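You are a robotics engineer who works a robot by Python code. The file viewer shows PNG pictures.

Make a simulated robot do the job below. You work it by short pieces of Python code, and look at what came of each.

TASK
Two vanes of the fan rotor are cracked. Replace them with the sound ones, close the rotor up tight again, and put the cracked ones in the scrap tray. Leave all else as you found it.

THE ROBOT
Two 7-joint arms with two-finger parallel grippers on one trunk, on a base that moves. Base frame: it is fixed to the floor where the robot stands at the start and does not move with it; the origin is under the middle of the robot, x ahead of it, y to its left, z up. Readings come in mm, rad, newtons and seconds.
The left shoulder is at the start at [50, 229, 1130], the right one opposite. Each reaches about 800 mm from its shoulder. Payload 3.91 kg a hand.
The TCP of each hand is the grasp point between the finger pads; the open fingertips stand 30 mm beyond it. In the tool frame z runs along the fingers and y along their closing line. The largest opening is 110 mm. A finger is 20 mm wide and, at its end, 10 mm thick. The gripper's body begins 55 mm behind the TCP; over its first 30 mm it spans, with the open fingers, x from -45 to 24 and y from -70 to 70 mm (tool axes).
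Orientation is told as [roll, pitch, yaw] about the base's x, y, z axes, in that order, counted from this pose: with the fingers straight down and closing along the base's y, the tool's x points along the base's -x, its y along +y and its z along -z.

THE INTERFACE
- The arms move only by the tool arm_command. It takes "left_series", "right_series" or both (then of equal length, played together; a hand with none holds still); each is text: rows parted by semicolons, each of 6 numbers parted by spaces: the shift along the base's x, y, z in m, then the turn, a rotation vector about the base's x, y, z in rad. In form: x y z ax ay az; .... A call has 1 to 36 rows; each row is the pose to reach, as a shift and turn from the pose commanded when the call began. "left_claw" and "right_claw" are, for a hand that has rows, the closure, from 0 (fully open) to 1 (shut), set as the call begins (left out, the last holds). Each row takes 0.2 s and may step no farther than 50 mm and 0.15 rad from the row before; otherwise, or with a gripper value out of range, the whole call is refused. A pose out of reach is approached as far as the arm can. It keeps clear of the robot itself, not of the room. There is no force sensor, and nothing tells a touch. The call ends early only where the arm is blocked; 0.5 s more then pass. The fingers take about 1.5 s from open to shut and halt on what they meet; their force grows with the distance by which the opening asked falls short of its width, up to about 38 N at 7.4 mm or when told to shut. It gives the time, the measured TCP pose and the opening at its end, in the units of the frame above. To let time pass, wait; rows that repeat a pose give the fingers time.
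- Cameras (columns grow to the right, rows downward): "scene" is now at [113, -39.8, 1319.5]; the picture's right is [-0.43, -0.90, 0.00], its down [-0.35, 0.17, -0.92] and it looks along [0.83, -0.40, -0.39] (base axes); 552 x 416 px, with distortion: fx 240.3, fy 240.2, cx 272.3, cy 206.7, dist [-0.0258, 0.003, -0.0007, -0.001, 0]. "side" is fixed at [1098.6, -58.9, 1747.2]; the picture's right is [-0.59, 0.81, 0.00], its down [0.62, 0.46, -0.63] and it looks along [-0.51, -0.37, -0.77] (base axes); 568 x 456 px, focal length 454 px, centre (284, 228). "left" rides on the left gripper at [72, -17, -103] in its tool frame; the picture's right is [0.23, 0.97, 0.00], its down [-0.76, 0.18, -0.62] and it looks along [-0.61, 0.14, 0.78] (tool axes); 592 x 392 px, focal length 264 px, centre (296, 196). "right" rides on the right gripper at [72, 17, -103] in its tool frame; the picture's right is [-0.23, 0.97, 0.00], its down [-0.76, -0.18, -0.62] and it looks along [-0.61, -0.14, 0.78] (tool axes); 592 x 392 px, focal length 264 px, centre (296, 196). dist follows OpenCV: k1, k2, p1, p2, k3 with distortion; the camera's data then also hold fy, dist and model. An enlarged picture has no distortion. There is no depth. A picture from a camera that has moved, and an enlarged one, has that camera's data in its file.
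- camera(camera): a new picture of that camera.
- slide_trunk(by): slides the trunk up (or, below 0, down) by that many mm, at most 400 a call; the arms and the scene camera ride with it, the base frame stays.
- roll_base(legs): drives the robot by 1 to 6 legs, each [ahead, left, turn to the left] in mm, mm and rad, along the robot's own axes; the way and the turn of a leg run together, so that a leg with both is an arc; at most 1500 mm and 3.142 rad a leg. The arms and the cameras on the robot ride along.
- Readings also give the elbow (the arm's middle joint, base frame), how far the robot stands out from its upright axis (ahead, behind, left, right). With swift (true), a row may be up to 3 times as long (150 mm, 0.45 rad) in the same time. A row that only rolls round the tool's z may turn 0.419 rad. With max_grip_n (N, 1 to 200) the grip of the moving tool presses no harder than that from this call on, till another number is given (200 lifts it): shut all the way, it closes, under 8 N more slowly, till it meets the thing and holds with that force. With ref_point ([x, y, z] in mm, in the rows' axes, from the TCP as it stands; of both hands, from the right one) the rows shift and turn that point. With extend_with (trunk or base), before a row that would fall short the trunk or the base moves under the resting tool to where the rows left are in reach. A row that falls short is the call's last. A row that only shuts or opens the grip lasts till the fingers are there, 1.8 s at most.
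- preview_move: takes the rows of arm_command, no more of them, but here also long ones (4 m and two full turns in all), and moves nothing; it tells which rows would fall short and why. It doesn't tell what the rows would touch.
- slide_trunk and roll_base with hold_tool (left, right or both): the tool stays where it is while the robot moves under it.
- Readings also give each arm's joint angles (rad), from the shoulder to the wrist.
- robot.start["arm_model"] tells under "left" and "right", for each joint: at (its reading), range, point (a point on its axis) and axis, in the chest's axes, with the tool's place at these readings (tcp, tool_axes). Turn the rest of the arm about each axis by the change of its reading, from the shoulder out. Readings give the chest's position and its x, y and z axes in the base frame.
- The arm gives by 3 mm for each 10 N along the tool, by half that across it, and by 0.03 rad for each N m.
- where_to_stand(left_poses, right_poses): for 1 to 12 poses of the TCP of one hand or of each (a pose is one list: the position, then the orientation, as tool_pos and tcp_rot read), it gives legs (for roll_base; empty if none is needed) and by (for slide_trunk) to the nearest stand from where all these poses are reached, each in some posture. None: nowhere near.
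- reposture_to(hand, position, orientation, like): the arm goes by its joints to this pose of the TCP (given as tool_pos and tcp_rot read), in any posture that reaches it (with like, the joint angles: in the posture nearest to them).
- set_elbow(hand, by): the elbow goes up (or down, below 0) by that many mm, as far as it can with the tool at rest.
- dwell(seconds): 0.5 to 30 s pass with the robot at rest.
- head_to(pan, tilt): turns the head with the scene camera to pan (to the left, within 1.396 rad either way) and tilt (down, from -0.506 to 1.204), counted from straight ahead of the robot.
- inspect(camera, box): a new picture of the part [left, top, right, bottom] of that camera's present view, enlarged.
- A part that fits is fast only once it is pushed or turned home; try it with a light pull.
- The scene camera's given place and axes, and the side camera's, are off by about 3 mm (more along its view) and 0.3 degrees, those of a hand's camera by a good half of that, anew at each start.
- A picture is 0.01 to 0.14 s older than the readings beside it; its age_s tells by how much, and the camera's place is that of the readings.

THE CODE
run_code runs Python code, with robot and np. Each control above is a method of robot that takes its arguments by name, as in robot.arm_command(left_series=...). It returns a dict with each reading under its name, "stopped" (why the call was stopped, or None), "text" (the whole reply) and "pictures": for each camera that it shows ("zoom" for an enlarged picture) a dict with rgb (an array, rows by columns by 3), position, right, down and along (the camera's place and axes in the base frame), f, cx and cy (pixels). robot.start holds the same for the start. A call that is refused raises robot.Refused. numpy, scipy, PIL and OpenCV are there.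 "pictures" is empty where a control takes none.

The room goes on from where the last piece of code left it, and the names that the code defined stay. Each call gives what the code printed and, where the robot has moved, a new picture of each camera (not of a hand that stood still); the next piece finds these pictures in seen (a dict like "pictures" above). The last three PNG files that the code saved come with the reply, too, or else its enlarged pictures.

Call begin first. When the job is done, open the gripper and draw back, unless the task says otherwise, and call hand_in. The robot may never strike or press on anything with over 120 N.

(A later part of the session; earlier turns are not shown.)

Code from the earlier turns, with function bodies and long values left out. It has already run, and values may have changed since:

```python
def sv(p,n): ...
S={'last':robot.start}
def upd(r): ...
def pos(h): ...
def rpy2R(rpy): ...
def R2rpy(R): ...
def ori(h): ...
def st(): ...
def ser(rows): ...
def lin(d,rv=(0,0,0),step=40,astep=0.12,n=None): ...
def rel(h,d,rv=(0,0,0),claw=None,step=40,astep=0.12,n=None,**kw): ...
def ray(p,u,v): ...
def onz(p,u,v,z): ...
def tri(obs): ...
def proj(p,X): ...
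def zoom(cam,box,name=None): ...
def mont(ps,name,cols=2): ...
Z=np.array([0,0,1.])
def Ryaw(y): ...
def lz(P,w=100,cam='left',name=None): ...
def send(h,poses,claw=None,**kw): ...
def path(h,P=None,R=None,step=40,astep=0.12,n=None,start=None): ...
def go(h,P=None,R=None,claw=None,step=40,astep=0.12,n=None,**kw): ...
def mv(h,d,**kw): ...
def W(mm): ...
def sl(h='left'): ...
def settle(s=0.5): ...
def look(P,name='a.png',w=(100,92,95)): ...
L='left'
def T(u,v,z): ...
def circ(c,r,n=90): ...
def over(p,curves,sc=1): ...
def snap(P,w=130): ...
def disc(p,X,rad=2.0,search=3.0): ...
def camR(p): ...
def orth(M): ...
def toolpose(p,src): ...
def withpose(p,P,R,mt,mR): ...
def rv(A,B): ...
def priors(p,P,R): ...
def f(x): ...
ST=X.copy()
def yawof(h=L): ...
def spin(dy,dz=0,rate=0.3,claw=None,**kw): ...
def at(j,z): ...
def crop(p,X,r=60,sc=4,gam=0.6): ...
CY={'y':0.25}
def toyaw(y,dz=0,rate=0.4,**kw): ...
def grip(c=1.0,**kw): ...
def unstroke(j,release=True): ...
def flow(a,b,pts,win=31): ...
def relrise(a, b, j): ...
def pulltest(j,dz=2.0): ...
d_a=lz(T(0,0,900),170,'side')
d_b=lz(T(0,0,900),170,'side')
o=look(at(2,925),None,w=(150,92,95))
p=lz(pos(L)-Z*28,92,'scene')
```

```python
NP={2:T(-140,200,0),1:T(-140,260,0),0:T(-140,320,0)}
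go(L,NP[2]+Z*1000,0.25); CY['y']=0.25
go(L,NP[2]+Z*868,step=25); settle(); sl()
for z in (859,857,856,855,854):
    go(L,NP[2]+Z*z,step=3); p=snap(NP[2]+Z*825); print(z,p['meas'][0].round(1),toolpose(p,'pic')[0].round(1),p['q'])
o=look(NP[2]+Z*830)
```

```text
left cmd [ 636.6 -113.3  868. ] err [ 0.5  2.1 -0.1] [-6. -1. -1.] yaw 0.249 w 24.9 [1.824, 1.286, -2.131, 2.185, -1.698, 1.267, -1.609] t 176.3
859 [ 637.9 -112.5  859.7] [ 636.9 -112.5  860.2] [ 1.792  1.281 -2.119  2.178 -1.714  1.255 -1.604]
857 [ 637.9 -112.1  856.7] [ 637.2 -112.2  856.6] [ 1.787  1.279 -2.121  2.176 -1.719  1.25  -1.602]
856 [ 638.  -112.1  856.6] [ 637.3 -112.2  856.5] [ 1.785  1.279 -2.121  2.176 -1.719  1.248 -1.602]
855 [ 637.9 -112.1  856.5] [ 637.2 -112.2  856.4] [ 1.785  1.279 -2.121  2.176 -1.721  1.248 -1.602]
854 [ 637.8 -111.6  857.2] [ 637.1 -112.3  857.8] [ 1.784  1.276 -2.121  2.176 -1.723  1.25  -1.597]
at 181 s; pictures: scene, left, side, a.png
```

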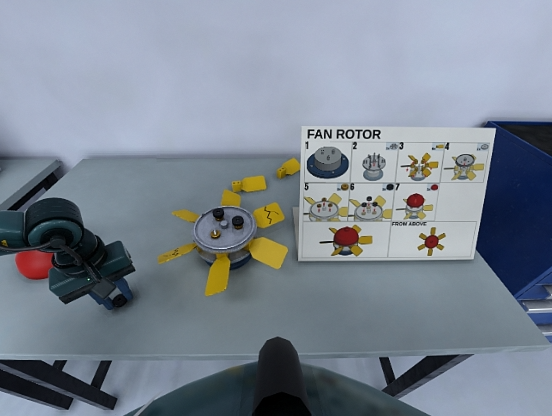

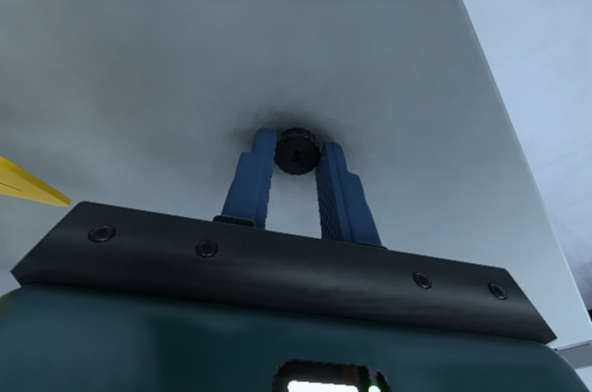

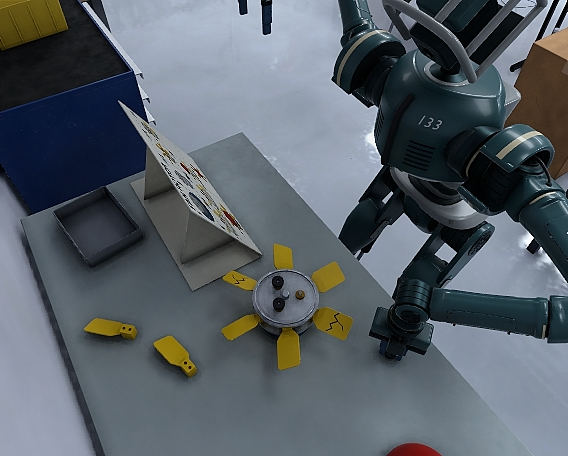

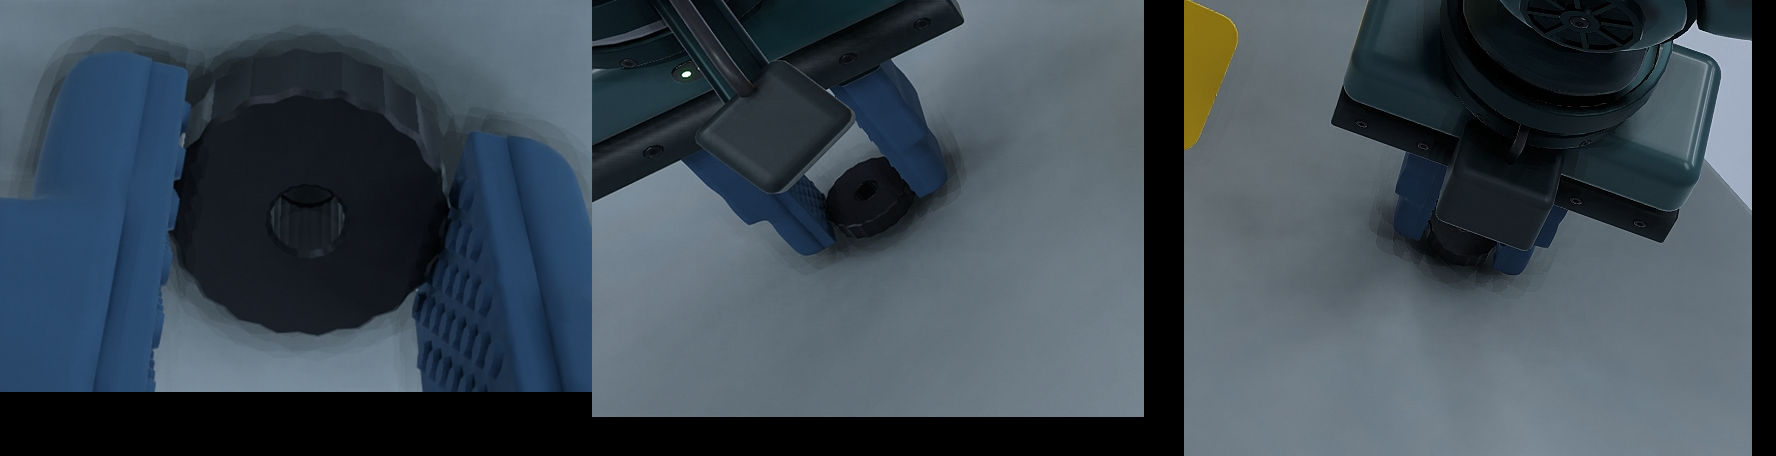

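```python
go(L,NP[2]+Z*856); grip(W(38)); settle(); NT={2:look(NP[2]+Z*830,None)[0]}
go(L,NP[2]+Z*985,step=25)
go(L,at(1,975)); go(L,at(1,955),step=10); settle()
o=look(at(1,920),None)
for k in range(6): unstroke(1)
unstroke(1,False); r,a,b=pulltest(1); r,a,b=pulltest(1)
o2=look(at(1,920),None); mont(o+o2,'a.png',3)
```

```text
1 turns 0.84 w 24.1 left cmd [ 681.8 -379.9  945.3] err [ 0.7  1.  -0.1] [ 2. -1. -2.] yaw -1.885 w 23.1 [2.079, 0.251, -2.279, 1.55, -0.997, 1.086, 2.613] t 194.6
1 turns 1.69 w 24.1 left cmd [ 681.8 -379.9  946.2] err [-0.2  0.8  0.4] [-0.  3. -1.] yaw -1.884 w 24.0 [2.066, 0.26, -2.262, 1.548, -1.012, 1.096, 2.62] t 203.4
1 turns 2.53 w 24.9 left cmd [ 681.8 -379.9  947. ] err [ 0.3  0.9 -1.5] [2. 7. 1.] yaw -1.882 w 24.9 [2.056, 0.265, -2.25, 1.541, -1.019, 1.11, 2.62] t 212.2
1 turns 3.37 w 24.1 left cmd [ 681.8 -379.9  947.9] err [-0.2  0.8  0.7] [2. 2. 6.] yaw -1.877 w 24.1 [2.07, 0.262, -2.258, 1.546, -1.012, 1.107, 2.627] t 220.9
1 turns 4.22 w 23.5 left cmd [ 681.8 -379.9  948.7] err [-1.1  0.2  0.3] [6. 1. 3.] yaw -1.88 w 23.5 [2.058, 0.267, -2.239, 1.545, -1.031, 1.122, 2.632] t 230.1
1 turns 5.06 w 24.2 left cmd [ 681.8 -379.9  949.6] err [-0.7  0.9  0.2] [3. 6. 2.] yaw -1.881 w 24.2 [2.046, 0.276, -2.225, 1.541, -1.038, 1.131, 2.634] t 239.2
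1 turns 5.90 w 24.6 left cmd [ 681.8 -379.9  950.4] err [ 1.   0.4 -1. ] [ 6.  4. -3.] yaw -1.886 w 24.6 [2.047, 0.278, -2.224, 1.543, -1.042, 1.136, 2.63] t 247.8
  pull [2.5, 3.4] left cmd [ 681.8 -379.9  952.4] err [ 0.9  0.6 -0.3] [6. 1. 0.] yaw -1.883 w 24.6 [2.051, 0.276, -2.22, 1.541, -1.04, 1.141, 2.632] t 249.3
  pull [1.7, 1.4] left cmd [ 681.8 -379.9  954.4] err [-0.2  1.5  0.2] [5. 2. 0.] yaw -1.883 w 24.6 [2.054, 0.278, -2.218, 1.543, -1.038, 1.143, 2.63] t 251.0
at 251 s; pictures: scene, left, side, a.png
```

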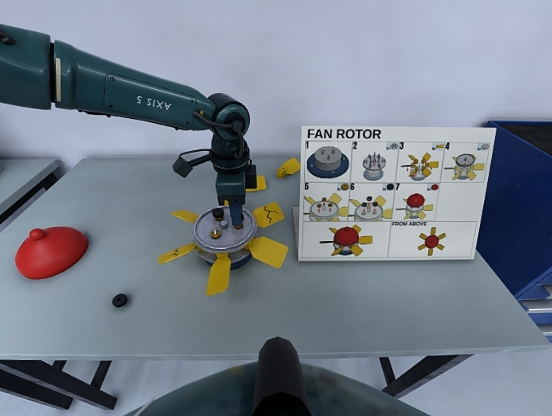

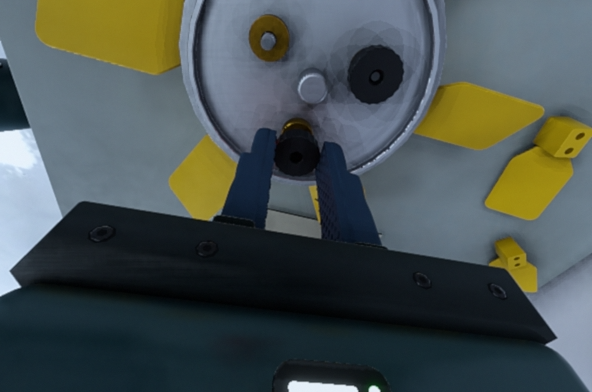

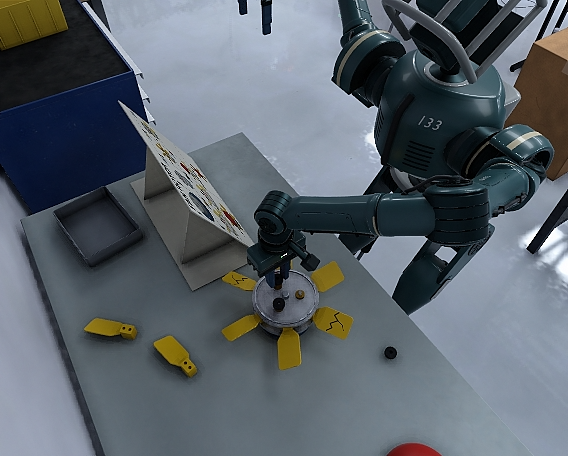

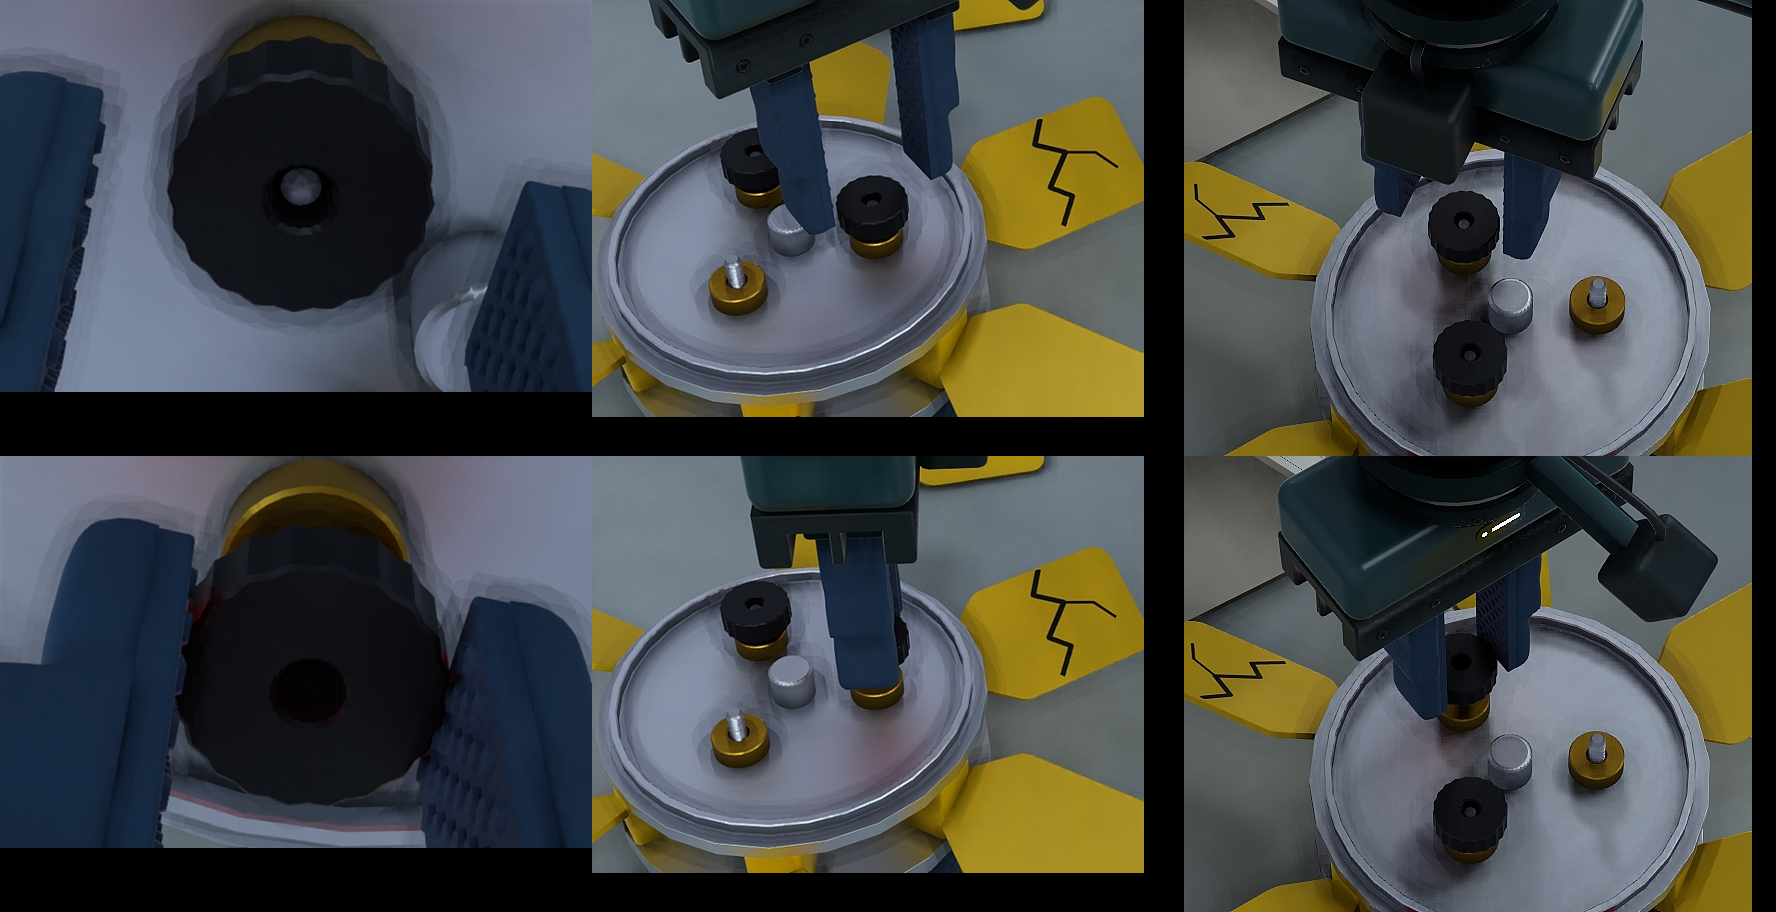

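```python
def park(j):
    go(L,at(j,965),step=3); go(L,at(j,985),step=10); toyaw(0.25); settle(); ref=look(at(j,930),None,w=(150,92,95))
    go(L,NP[j]+Z*985); go(L,NP[j]+Z*866,step=25); settle(); go(L,NP[j]+Z*855.7,step=3); settle(); sl()
    grip(W(38)); settle(); NT[j]=look(NP[j]+Z*830,None)[0]; go(L,NP[j]+Z*985,step=25)
    return ref
ref=park(1)
go(L,at(0,975)); go(L,at(0,955),step=10); settle()
for k in range(6): unstroke(0)
unstroke(0,False); r,a,b=pulltest(0); r,a,b=pulltest(0)
o2=look(at(0,920),None); mont(ref+o2,'a.png',3)
```

```text
left cmd [658.8 -57.6 855.7] err [0.4 0.1 2.6] [-3.  1.  1.] yaw 0.251 w 24.6 [1.641, 1.435, -1.953, 2.093, -1.719, 1.293, -1.829] t 261.6
0 turns 0.84 w 24.0 left cmd [ 723.7 -346.   945.3] err [-1.  -0.1  0.1] [-3.  8. -3.] yaw -1.886 w 23.1 [1.833, 0.459, -1.96, 1.482, -1.299, 1.33, 2.581] t 275.0
0 turns 1.69 w 24.2 left cmd [ 723.7 -346.   946.2] err [ 0.3 -0.2 -0.7] [-0.  5. -4.] yaw -1.887 w 24.1 [1.827, 0.463, -1.953, 1.482, -1.306, 1.333, 2.583] t 283.6
0 turns 2.53 w 25.0 left cmd [ 723.7 -346.   947. ] err [ 0.8  0.8 -0.9] [ 4.  4. -1.] yaw -1.884 w 24.6 [1.831, 0.461, -1.957, 1.482, -1.304, 1.337, 2.585] t 292.5
0 turns 3.37 w 24.5 left cmd [ 723.7 -346.   947.9] err [ 0.3  0.8 -1.3] [ 7.  1. -2.] yaw -1.885 w 24.5 [1.831, 0.463, -1.946, 1.484, -1.311, 1.349, 2.588] t 301.2
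0 turns 4.22 w 23.3 left cmd [ 723.7 -346.   948.7] err [ 0.2 -0.1 -0.9] [3. 3. 1.] yaw -1.882 w 23.2 [1.824, 0.464, -1.941, 1.484, -1.316, 1.347, 2.592] t 309.9
0 turns 5.06 w 24.2 left cmd [ 723.7 -346.   949.6] err [ 0.3  1.6 -1.2] [1. 4. 2.] yaw -1.881 w 24.2 [1.824, 0.468, -1.939, 1.485, -1.314, 1.347, 2.59] t 318.8
0 turns 5.90 w 24.6 left cmd [ 723.7 -346.   950.4] err [ 0.5  1.8 -1.5] [-3.  4.  5.] yaw -1.878 w 24.8 [1.836, 0.469, -1.946, 1.489, -1.304, 1.344, 2.59] t 327.6
  pull [0.2, 2.1] left cmd [ 723.7 -346.   952.4] err [-0.2  1.3 -1.1] [-1.  3.  3.] yaw -1.88 w 24.8 [1.84, 0.468, -1.943, 1.487, -1.302, 1.351, 2.588] t 329.3
  pull [0.4, 2.2] left cmd [ 723.7 -346.   954.4] err [-0.8  0.2 -1.9] [-1.  3.  3.] yaw -1.88 w 24.8 [1.841, 0.466, -1.943, 1.487, -1.3, 1.353, 2.59] t 330.7
at 331 s; pictures: scene, left, side, a.png
```

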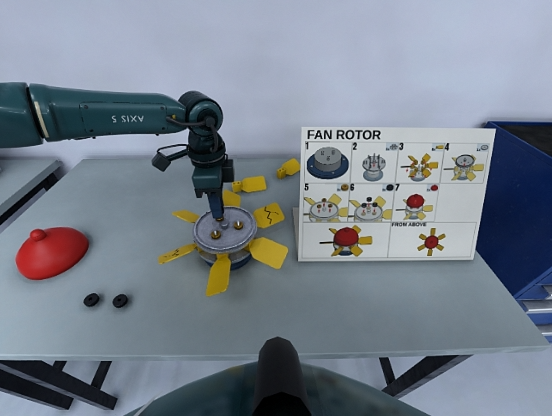

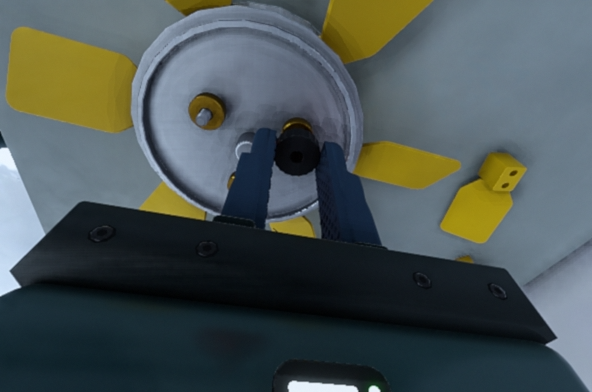

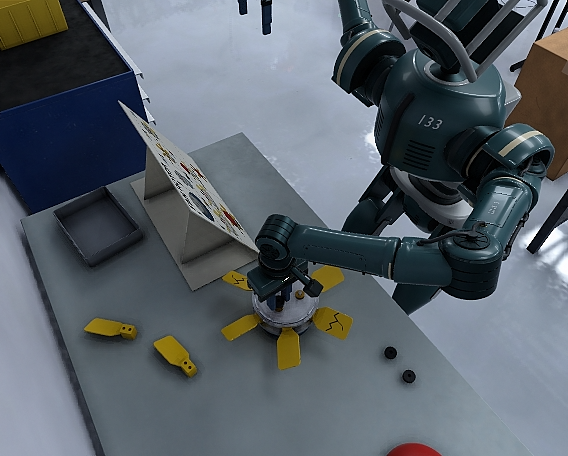

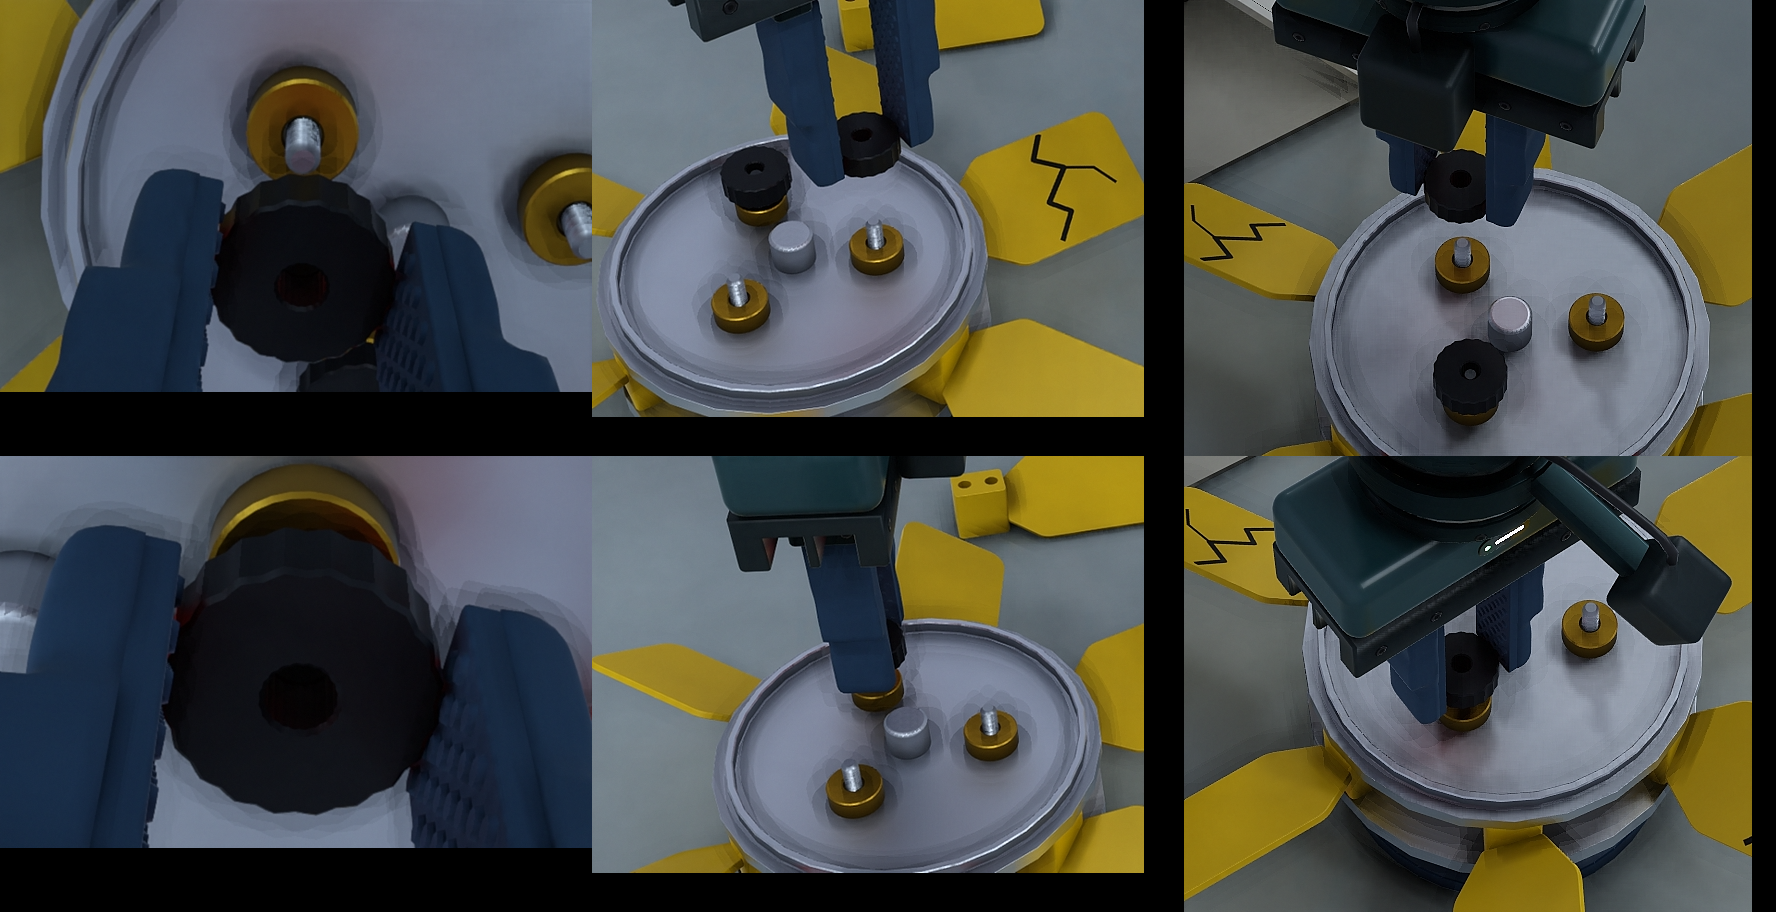

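```python
ref=park(0)
SY={0:0.25,2:-0.7,1:1.0}
SP={2:T(-75,200,0),1:T(-75,255,0),0:T(-75,310,0)}
def setyaw(y): go(L,R=y); CY['y']=y
j=0
go(L,at(j,975),SY[j],claw=W(31)); CY['y']=SY[j]; go(L,at(j,945),step=10); go(L,at(j,933),step=4); settle(); sl()
o1=look(at(j,905),None)
grip(1.0,max_grip_n=20); settle(); sl()
go(L,at(j,953),step=3); settle(); sl()
o2=look(at(j,915),None); mont(o1+o2,'a.png',3)
```

```text
left cmd [680.9  -1.8 855.7] err [ 1.7 -0.8  1.2] [-6.  0.  0.] yaw 0.25 w 24.8 [1.513, 1.541, -1.806, 1.979, -1.688, 1.297, -2.054] t 341.9
left cmd [ 723.7 -346.   933. ] err [ 0.7  2.7 -0.4] [-7. -2. -1.] yaw 0.249 w 30.8 [1.573, 0.513, -1.607, 1.491, -1.567, 1.529, -1.531] t 350.2
left cmd [ 723.7 -346.   933. ] err [ 0.6  2.6 -0.3] [-7. -2. -1.] yaw 0.249 w 18.7 [1.573, 0.513, -1.607, 1.491, -1.567, 1.529, -1.531] t 351.6
left cmd [ 723.7 -346.   953. ] err [-0.1  0.4 -0.7] [-7. -2. -1.] yaw 0.249 w 18.7 [1.602, 0.515, -1.588, 1.494, -1.543, 1.564, -1.529] t 353.9
at 354 s; pictures: scene, left, side, a.png
```

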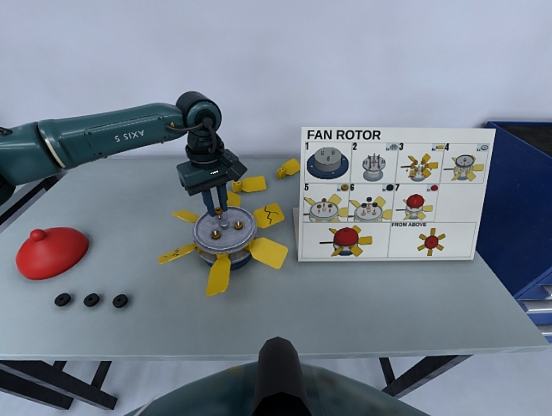

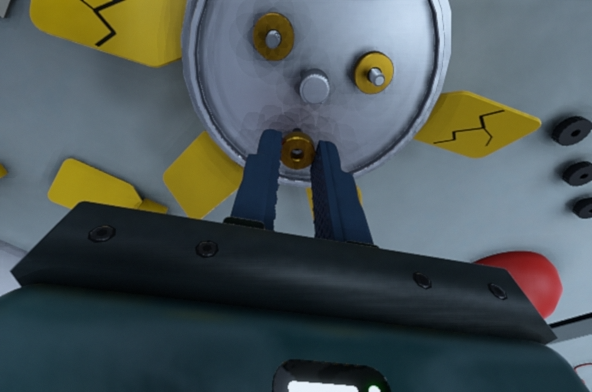

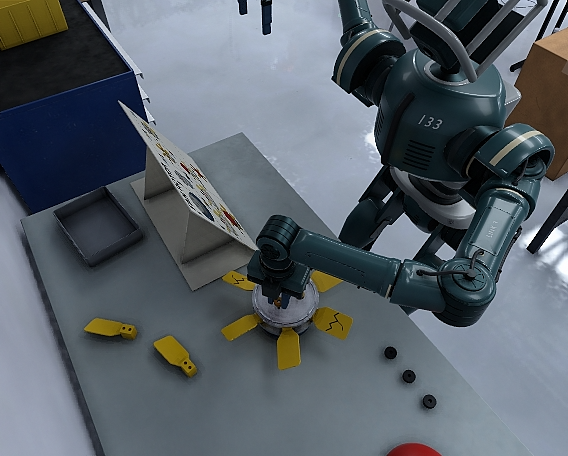

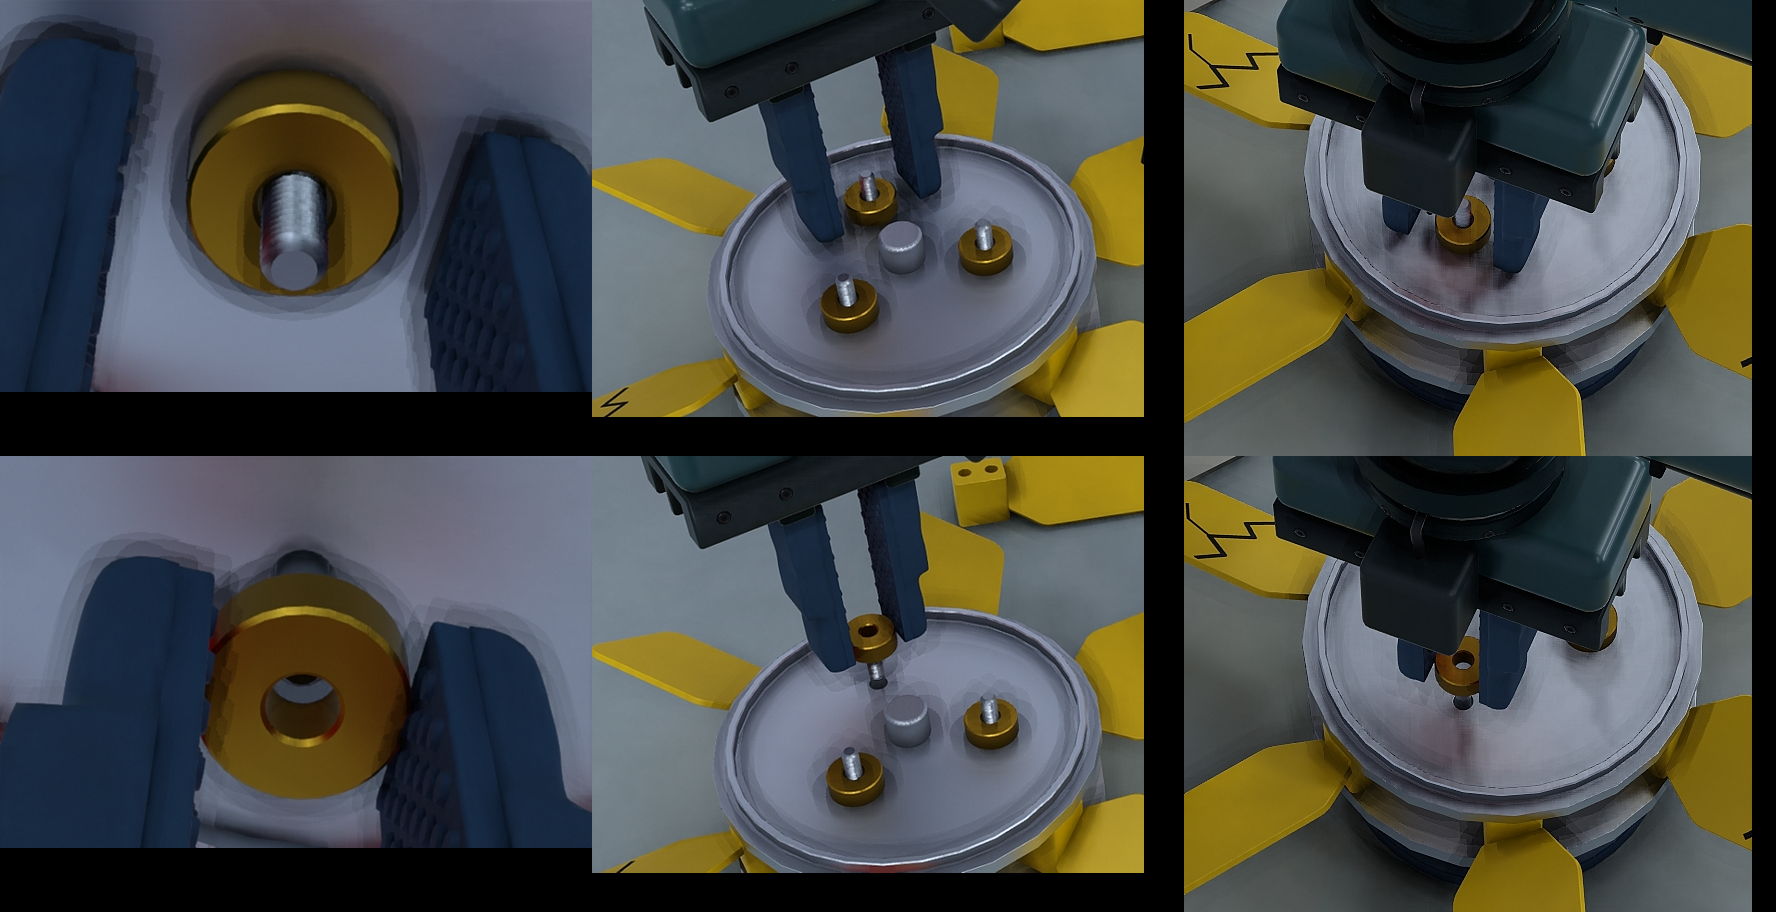

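```python
SPI={};SREF={0:o2}
def parksp(j):
    go(L,at(j,985),step=10); go(L,SP[j]+Z*985,0.25); CY['y']=0.25
    go(L,SP[j]+Z*864,step=25); settle(); go(L,SP[j]+Z*851.5,step=3); settle(); sl()
    grip(W(31)); settle(); SPI[j]=look(SP[j]+Z*826,None)[0]; go(L,SP[j]+Z*985,step=25)
parksp(0)
print(S['last']['left_elbow'])
for j in (1,2):
    go(L,at(j,980),SY[j],claw=W(31)); CY['y']=SY[j]; go(L,at(j,945),step=10); go(L,at(j,933),step=4); settle(); sl()
    grip(1.0,max_grip_n=20); settle(); sl()
    go(L,at(j,953),step=3); settle(); SREF[j]=look(at(j,915),None)
    parksp(j)
mont([SREF[1][0],SREF[2][0],SREF[2][1],SPI[0],SPI[1],SPI[2]],'a.png',3)
print(S['last']['left_elbow'])
```

```text
left cmd [737.6 -35.1 851.5] err [ 1.6 -0.7  2. ] [-8. -2. -1.] yaw 0.249 w 18.7 [1.346, 1.333, -1.614, 1.763, -1.672, 1.318, -2.065] t 361.0
[519.5, 171.2, 1143.3]
left cmd [ 681.8 -379.9  933. ] err [ 1.3  1.1 -1.3] [-1. -2. -4.] yaw 0.996 w 30.8 [1.541, 0.428, -1.578, 1.548, -1.599, 1.55, -0.641] t 368.8
left cmd [ 681.8 -379.9  933. ] err [ 1.1  1.2 -1.3] [-1. -2. -4.] yaw 0.996 w 18.4 [1.541, 0.428, -1.578, 1.548, -1.599, 1.55, -0.641] t 370.3
left cmd [717.3 -86.2 851.5] err [-1.3 -0.3  1.7] [-3. -3. -0.] yaw 0.25 w 18.6 [1.293, 1.253, -1.567, 1.855, -1.73, 1.342, -1.887] t 379.6
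left cmd [ 673.3 -326.7  933. ] err [-0.9  1.2 -0.6] [1. 4. 0.] yaw -0.7 w 30.6 [1.484, 0.602, -1.527, 1.74, -1.639, 1.576, -2.321] t 387.2
left cmd [ 673.3 -326.7  933. ] err [-0.9  1.2 -0.6] [1. 4. 0.] yaw -0.7 w 17.7 [1.484, 0.602, -1.527, 1.74, -1.639, 1.576, -2.321] t 388.9
left cmd [ 697.  -137.3  851.5] err [1.5 0.7 0.4] [-4. -4. -7.] yaw 0.243 w 17.7 [1.255, 1.145, -1.541, 1.909, -1.782, 1.368, -1.728] t 398.1
[564.5, 131.5, 1141.2]
at 401 s; pictures: scene, left, side, a.png
```

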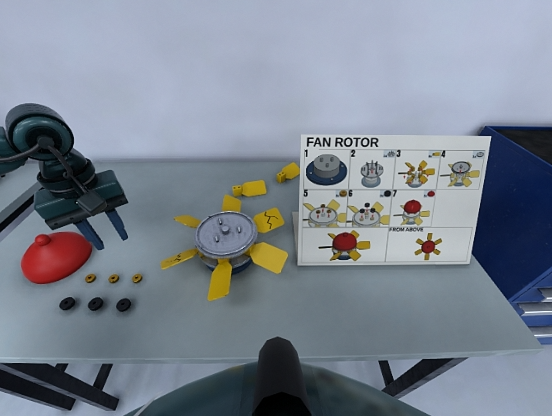

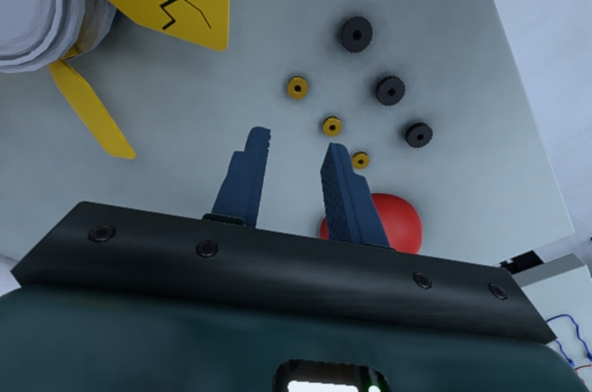

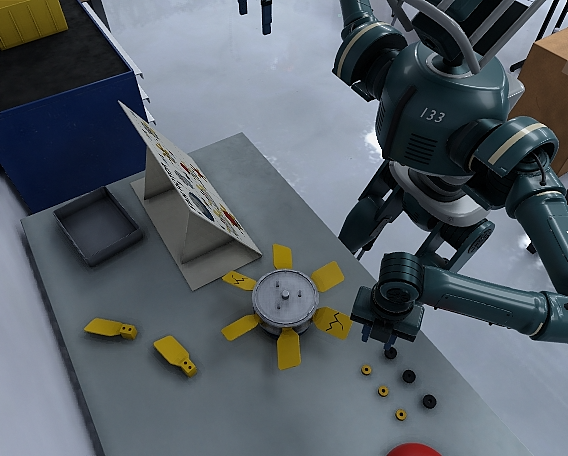

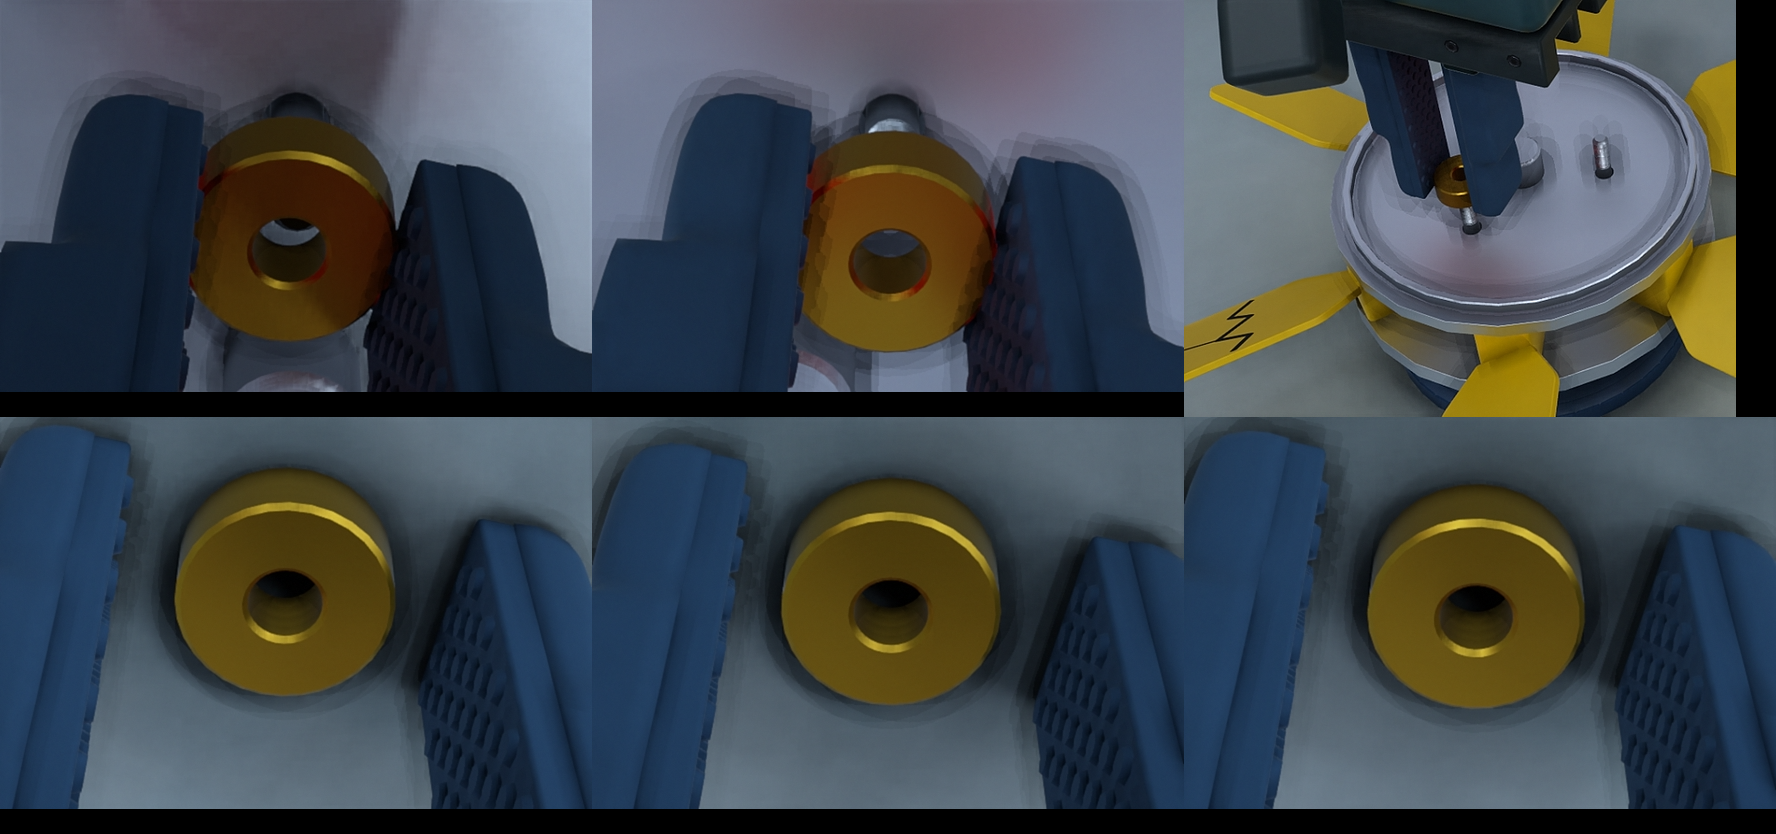

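```python
print(S['last']['chest position'])
upd(robot.set_elbow(hand='left',by=70)); sl(); print(S['last']['left_elbow'])
go(L,T(0,0,985),0.158,claw=W(25),max_grip_n=200); CY['y']=0.158
go(L,T(0,0,960),step=10); cv0=snap(T(0,0,910),200)
go(L,T(0,0,933),step=5); cv1=snap(T(0,0,905),200); sl()
grip(1.0); cv2_=snap(T(0,0,905),200); sl()
go(L,T(0,0,941),step=2); cv3=snap(T(0,0,905),200); sl()
o=look(T(0,0,900),None,w=(200,120,120)); mont([cv0,cv1,cv2_]+o,'a.png',3)
```

```text
[199.5, -268.1, 1149.6]
left cmd [ 697.  -137.3  985. ] err [-1.6 -1.3  0.8] [-4. -4. -6.] yaw 0.244 w 30.9 [1.489, 1.176, -1.403, 1.977, -1.564, 1.662, -1.712] t 402.5
[564.0, 130.9, 1144.7]
left cmd [ 692.9 -350.9  933. ] err [-1.8  0.7 -2.3] [-5.  3.  2.] yaw 0.16 w 24.9 [1.461, 0.515, -1.503, 1.6, -1.663, 1.583, -1.515] t 407.8
left cmd [ 692.9 -350.9  933. ] err [-1.8  0.7 -2.3] [-5.  3.  2.] yaw 0.16 w 15.2 [1.463, 0.515, -1.503, 1.6, -1.663, 1.583, -1.517] t 408.9
left cmd [ 692.9 -350.9  941. ] err [-0.3 -1.3 -1.8] [-3.  6.  2.] yaw 0.16 w 15.2 [1.473, 0.513, -1.496, 1.595, -1.649, 1.597, -1.52] t 410.5
at 411 s; pictures: scene, left, side, a.png
```

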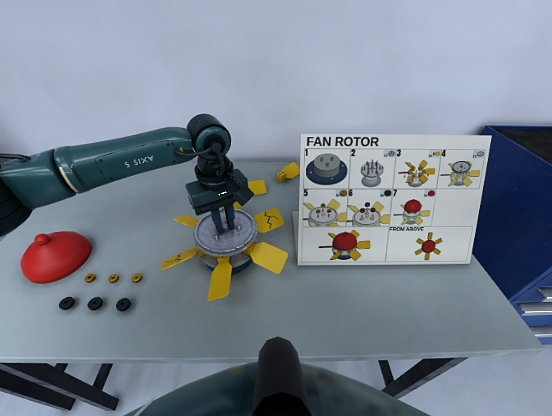

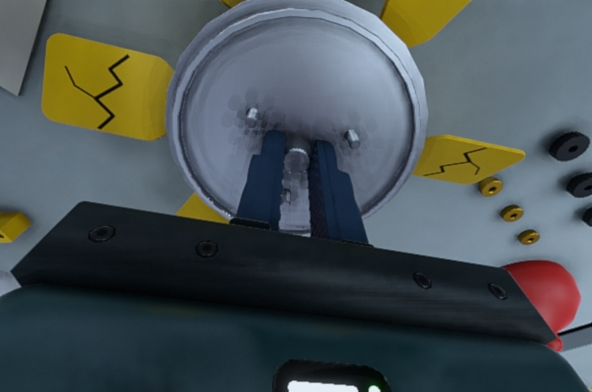

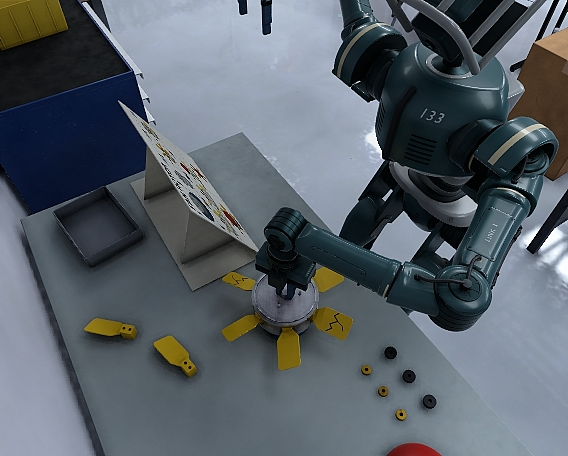

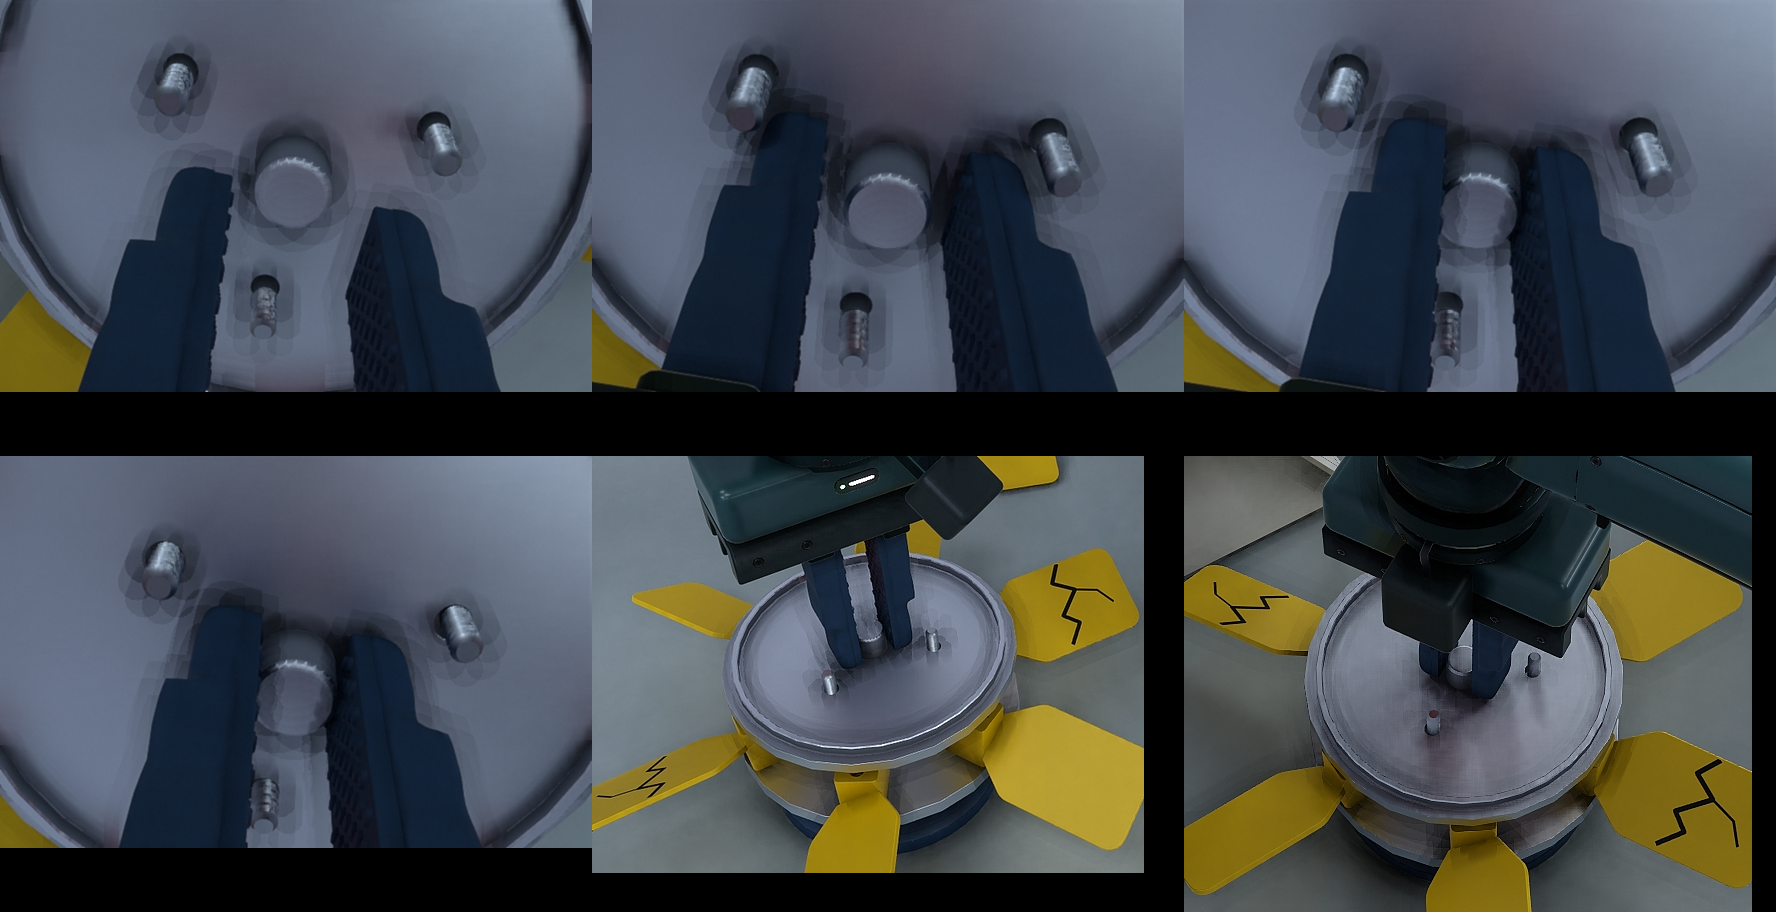

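```python
CVR={}
for z in (950,955,960,966):
    go(L,T(0,0,z),step=2); CVR[z]=snap(T(0,0,z-32),200); sl()
go(L,T(0,0,1000),step=10)
CP=T(55,255,0)
go(L,CP+Z*1000,step=25); settle(); sl()
a=lz(CP+Z*965,130,'scene'); s4=lz(T(0,0,890),100,'scene'); d4=lz(T(0,0,890),100,'side')
mont(list(CVR.values()),'a.png',2); mont([a,s4,d4],'b.png',3)
```

```text
left cmd [ 692.9 -350.9  950. ] err [-1.   1.1 -2.1] [-3.  2.  0.] yaw 0.158 w 15.2 [1.485, 0.517, -1.487, 1.6, -1.641, 1.611, -1.518] t 412.3
left cmd [ 692.9 -350.9  955. ] err [-0.7  0.7 -1.1] [-3.  1.  2.] yaw 0.16 w 15.2 [1.496, 0.515, -1.482, 1.6, -1.632, 1.621, -1.515] t 413.8
left cmd [ 692.9 -350.9  960. ] err [-0.1  0.5 -2.5] [-3.  1.  2.] yaw 0.16 w 15.2 [1.503, 0.515, -1.477, 1.6, -1.627, 1.628, -1.515] t 415.2
left cmd [ 692.9 -350.9  966. ] err [ 0.1  1.5 -1.5] [-3.  1.  2.] yaw 0.16 w 15.2 [1.511, 0.515, -1.471, 1.6, -1.618, 1.639, -1.517] t 416.7
left cmd [ 838.2 -134.2 1000. ] err [ 0.6  0.7 -0.5] [-3.  1.  2.] yaw 0.16 w 15.2 [1.552, 0.894, -1.408, 1.288, -1.62, 1.707, -2.208] t 421.0
at 421 s; pictures: scene, left, side, a.png, b.png
```

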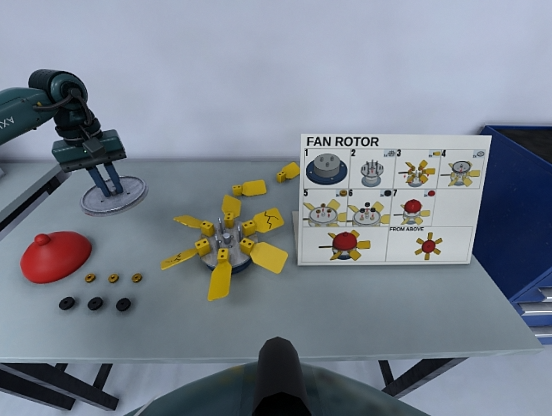

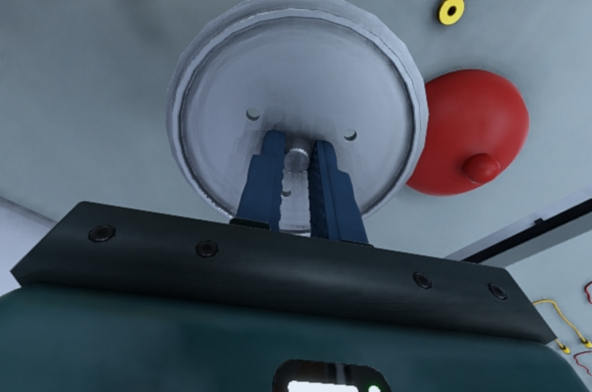

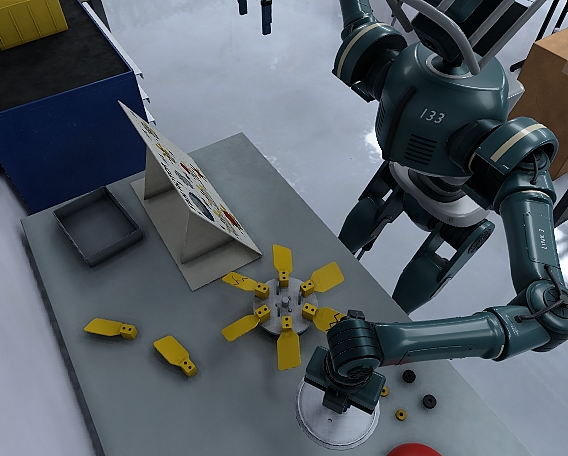

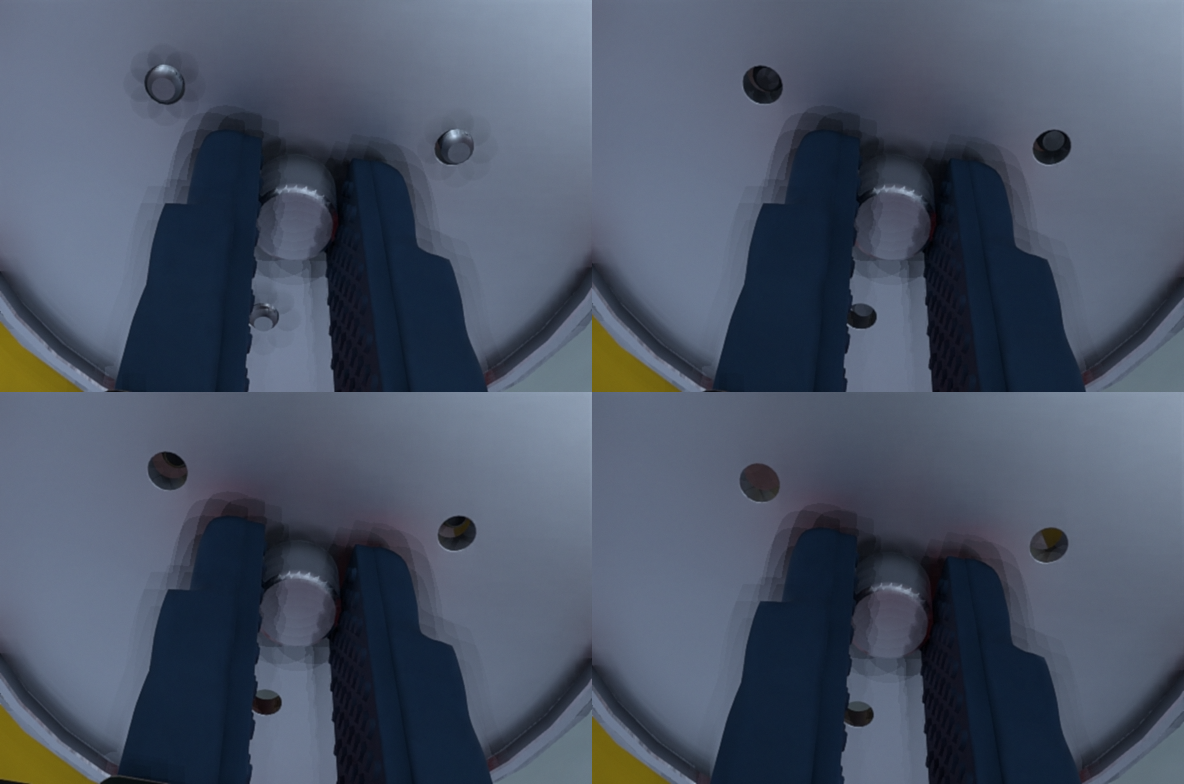

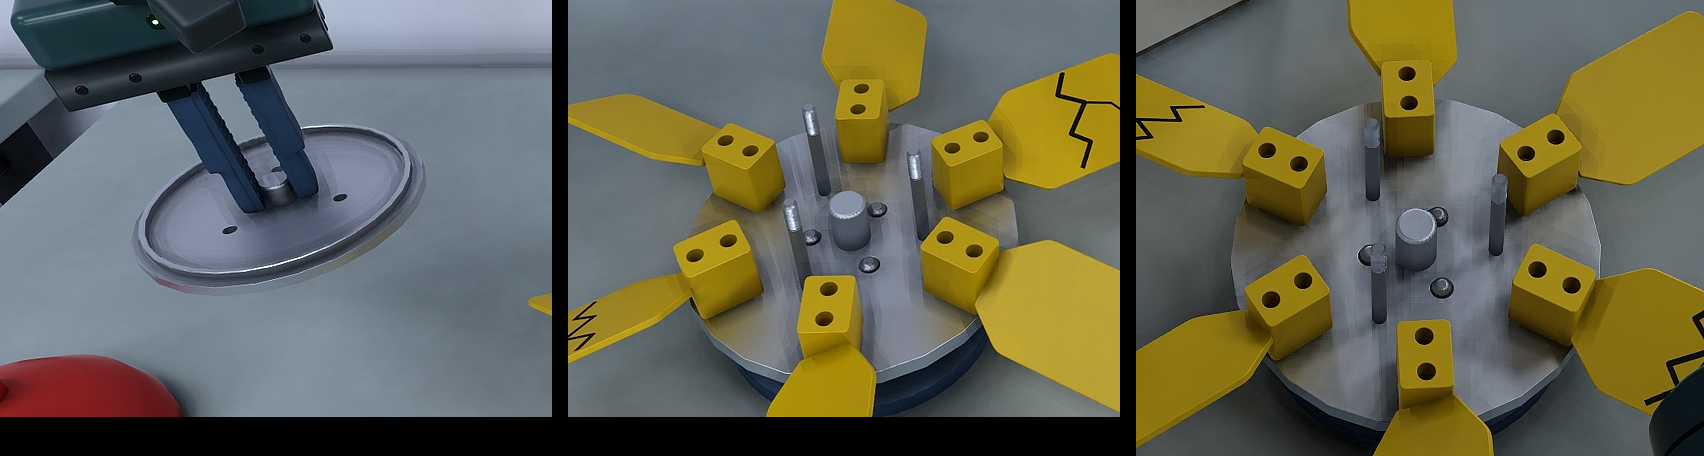

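```python
go(L,CP+Z*870,step=20); settle()
for z in (861,858,856.5,855):
    go(L,CP+Z*z,step=3); p=snap(CP+Z*825,200); print(z,p['meas'][0].round(1),toolpose(p,'pic')[0].round(1),p['q'])
o=look(CP+Z*830,w=(200,120,120))
```

```text
861 [ 839.  -134.   860.2] [ 838.2 -134.2  859.6] [ 1.351  0.876 -1.52   1.246 -1.662  1.412 -2.225]
858 [ 838.3 -133.4  858.5] [ 836.8 -134.7  859.2] [ 1.347  0.878 -1.522  1.251 -1.663  1.408 -2.22 ]
856.5 [ 838.5 -133.2  858.5] [ 836.9 -134.5  859.2] [ 1.347  0.878 -1.522  1.248 -1.663  1.408 -2.224]
855 [ 838.5 -133.1  858.5] [ 837.  -134.4  859.3] [ 1.347  0.876 -1.52   1.246 -1.663  1.408 -2.222]
at 428 s; pictures: scene, left, side, a.png
```

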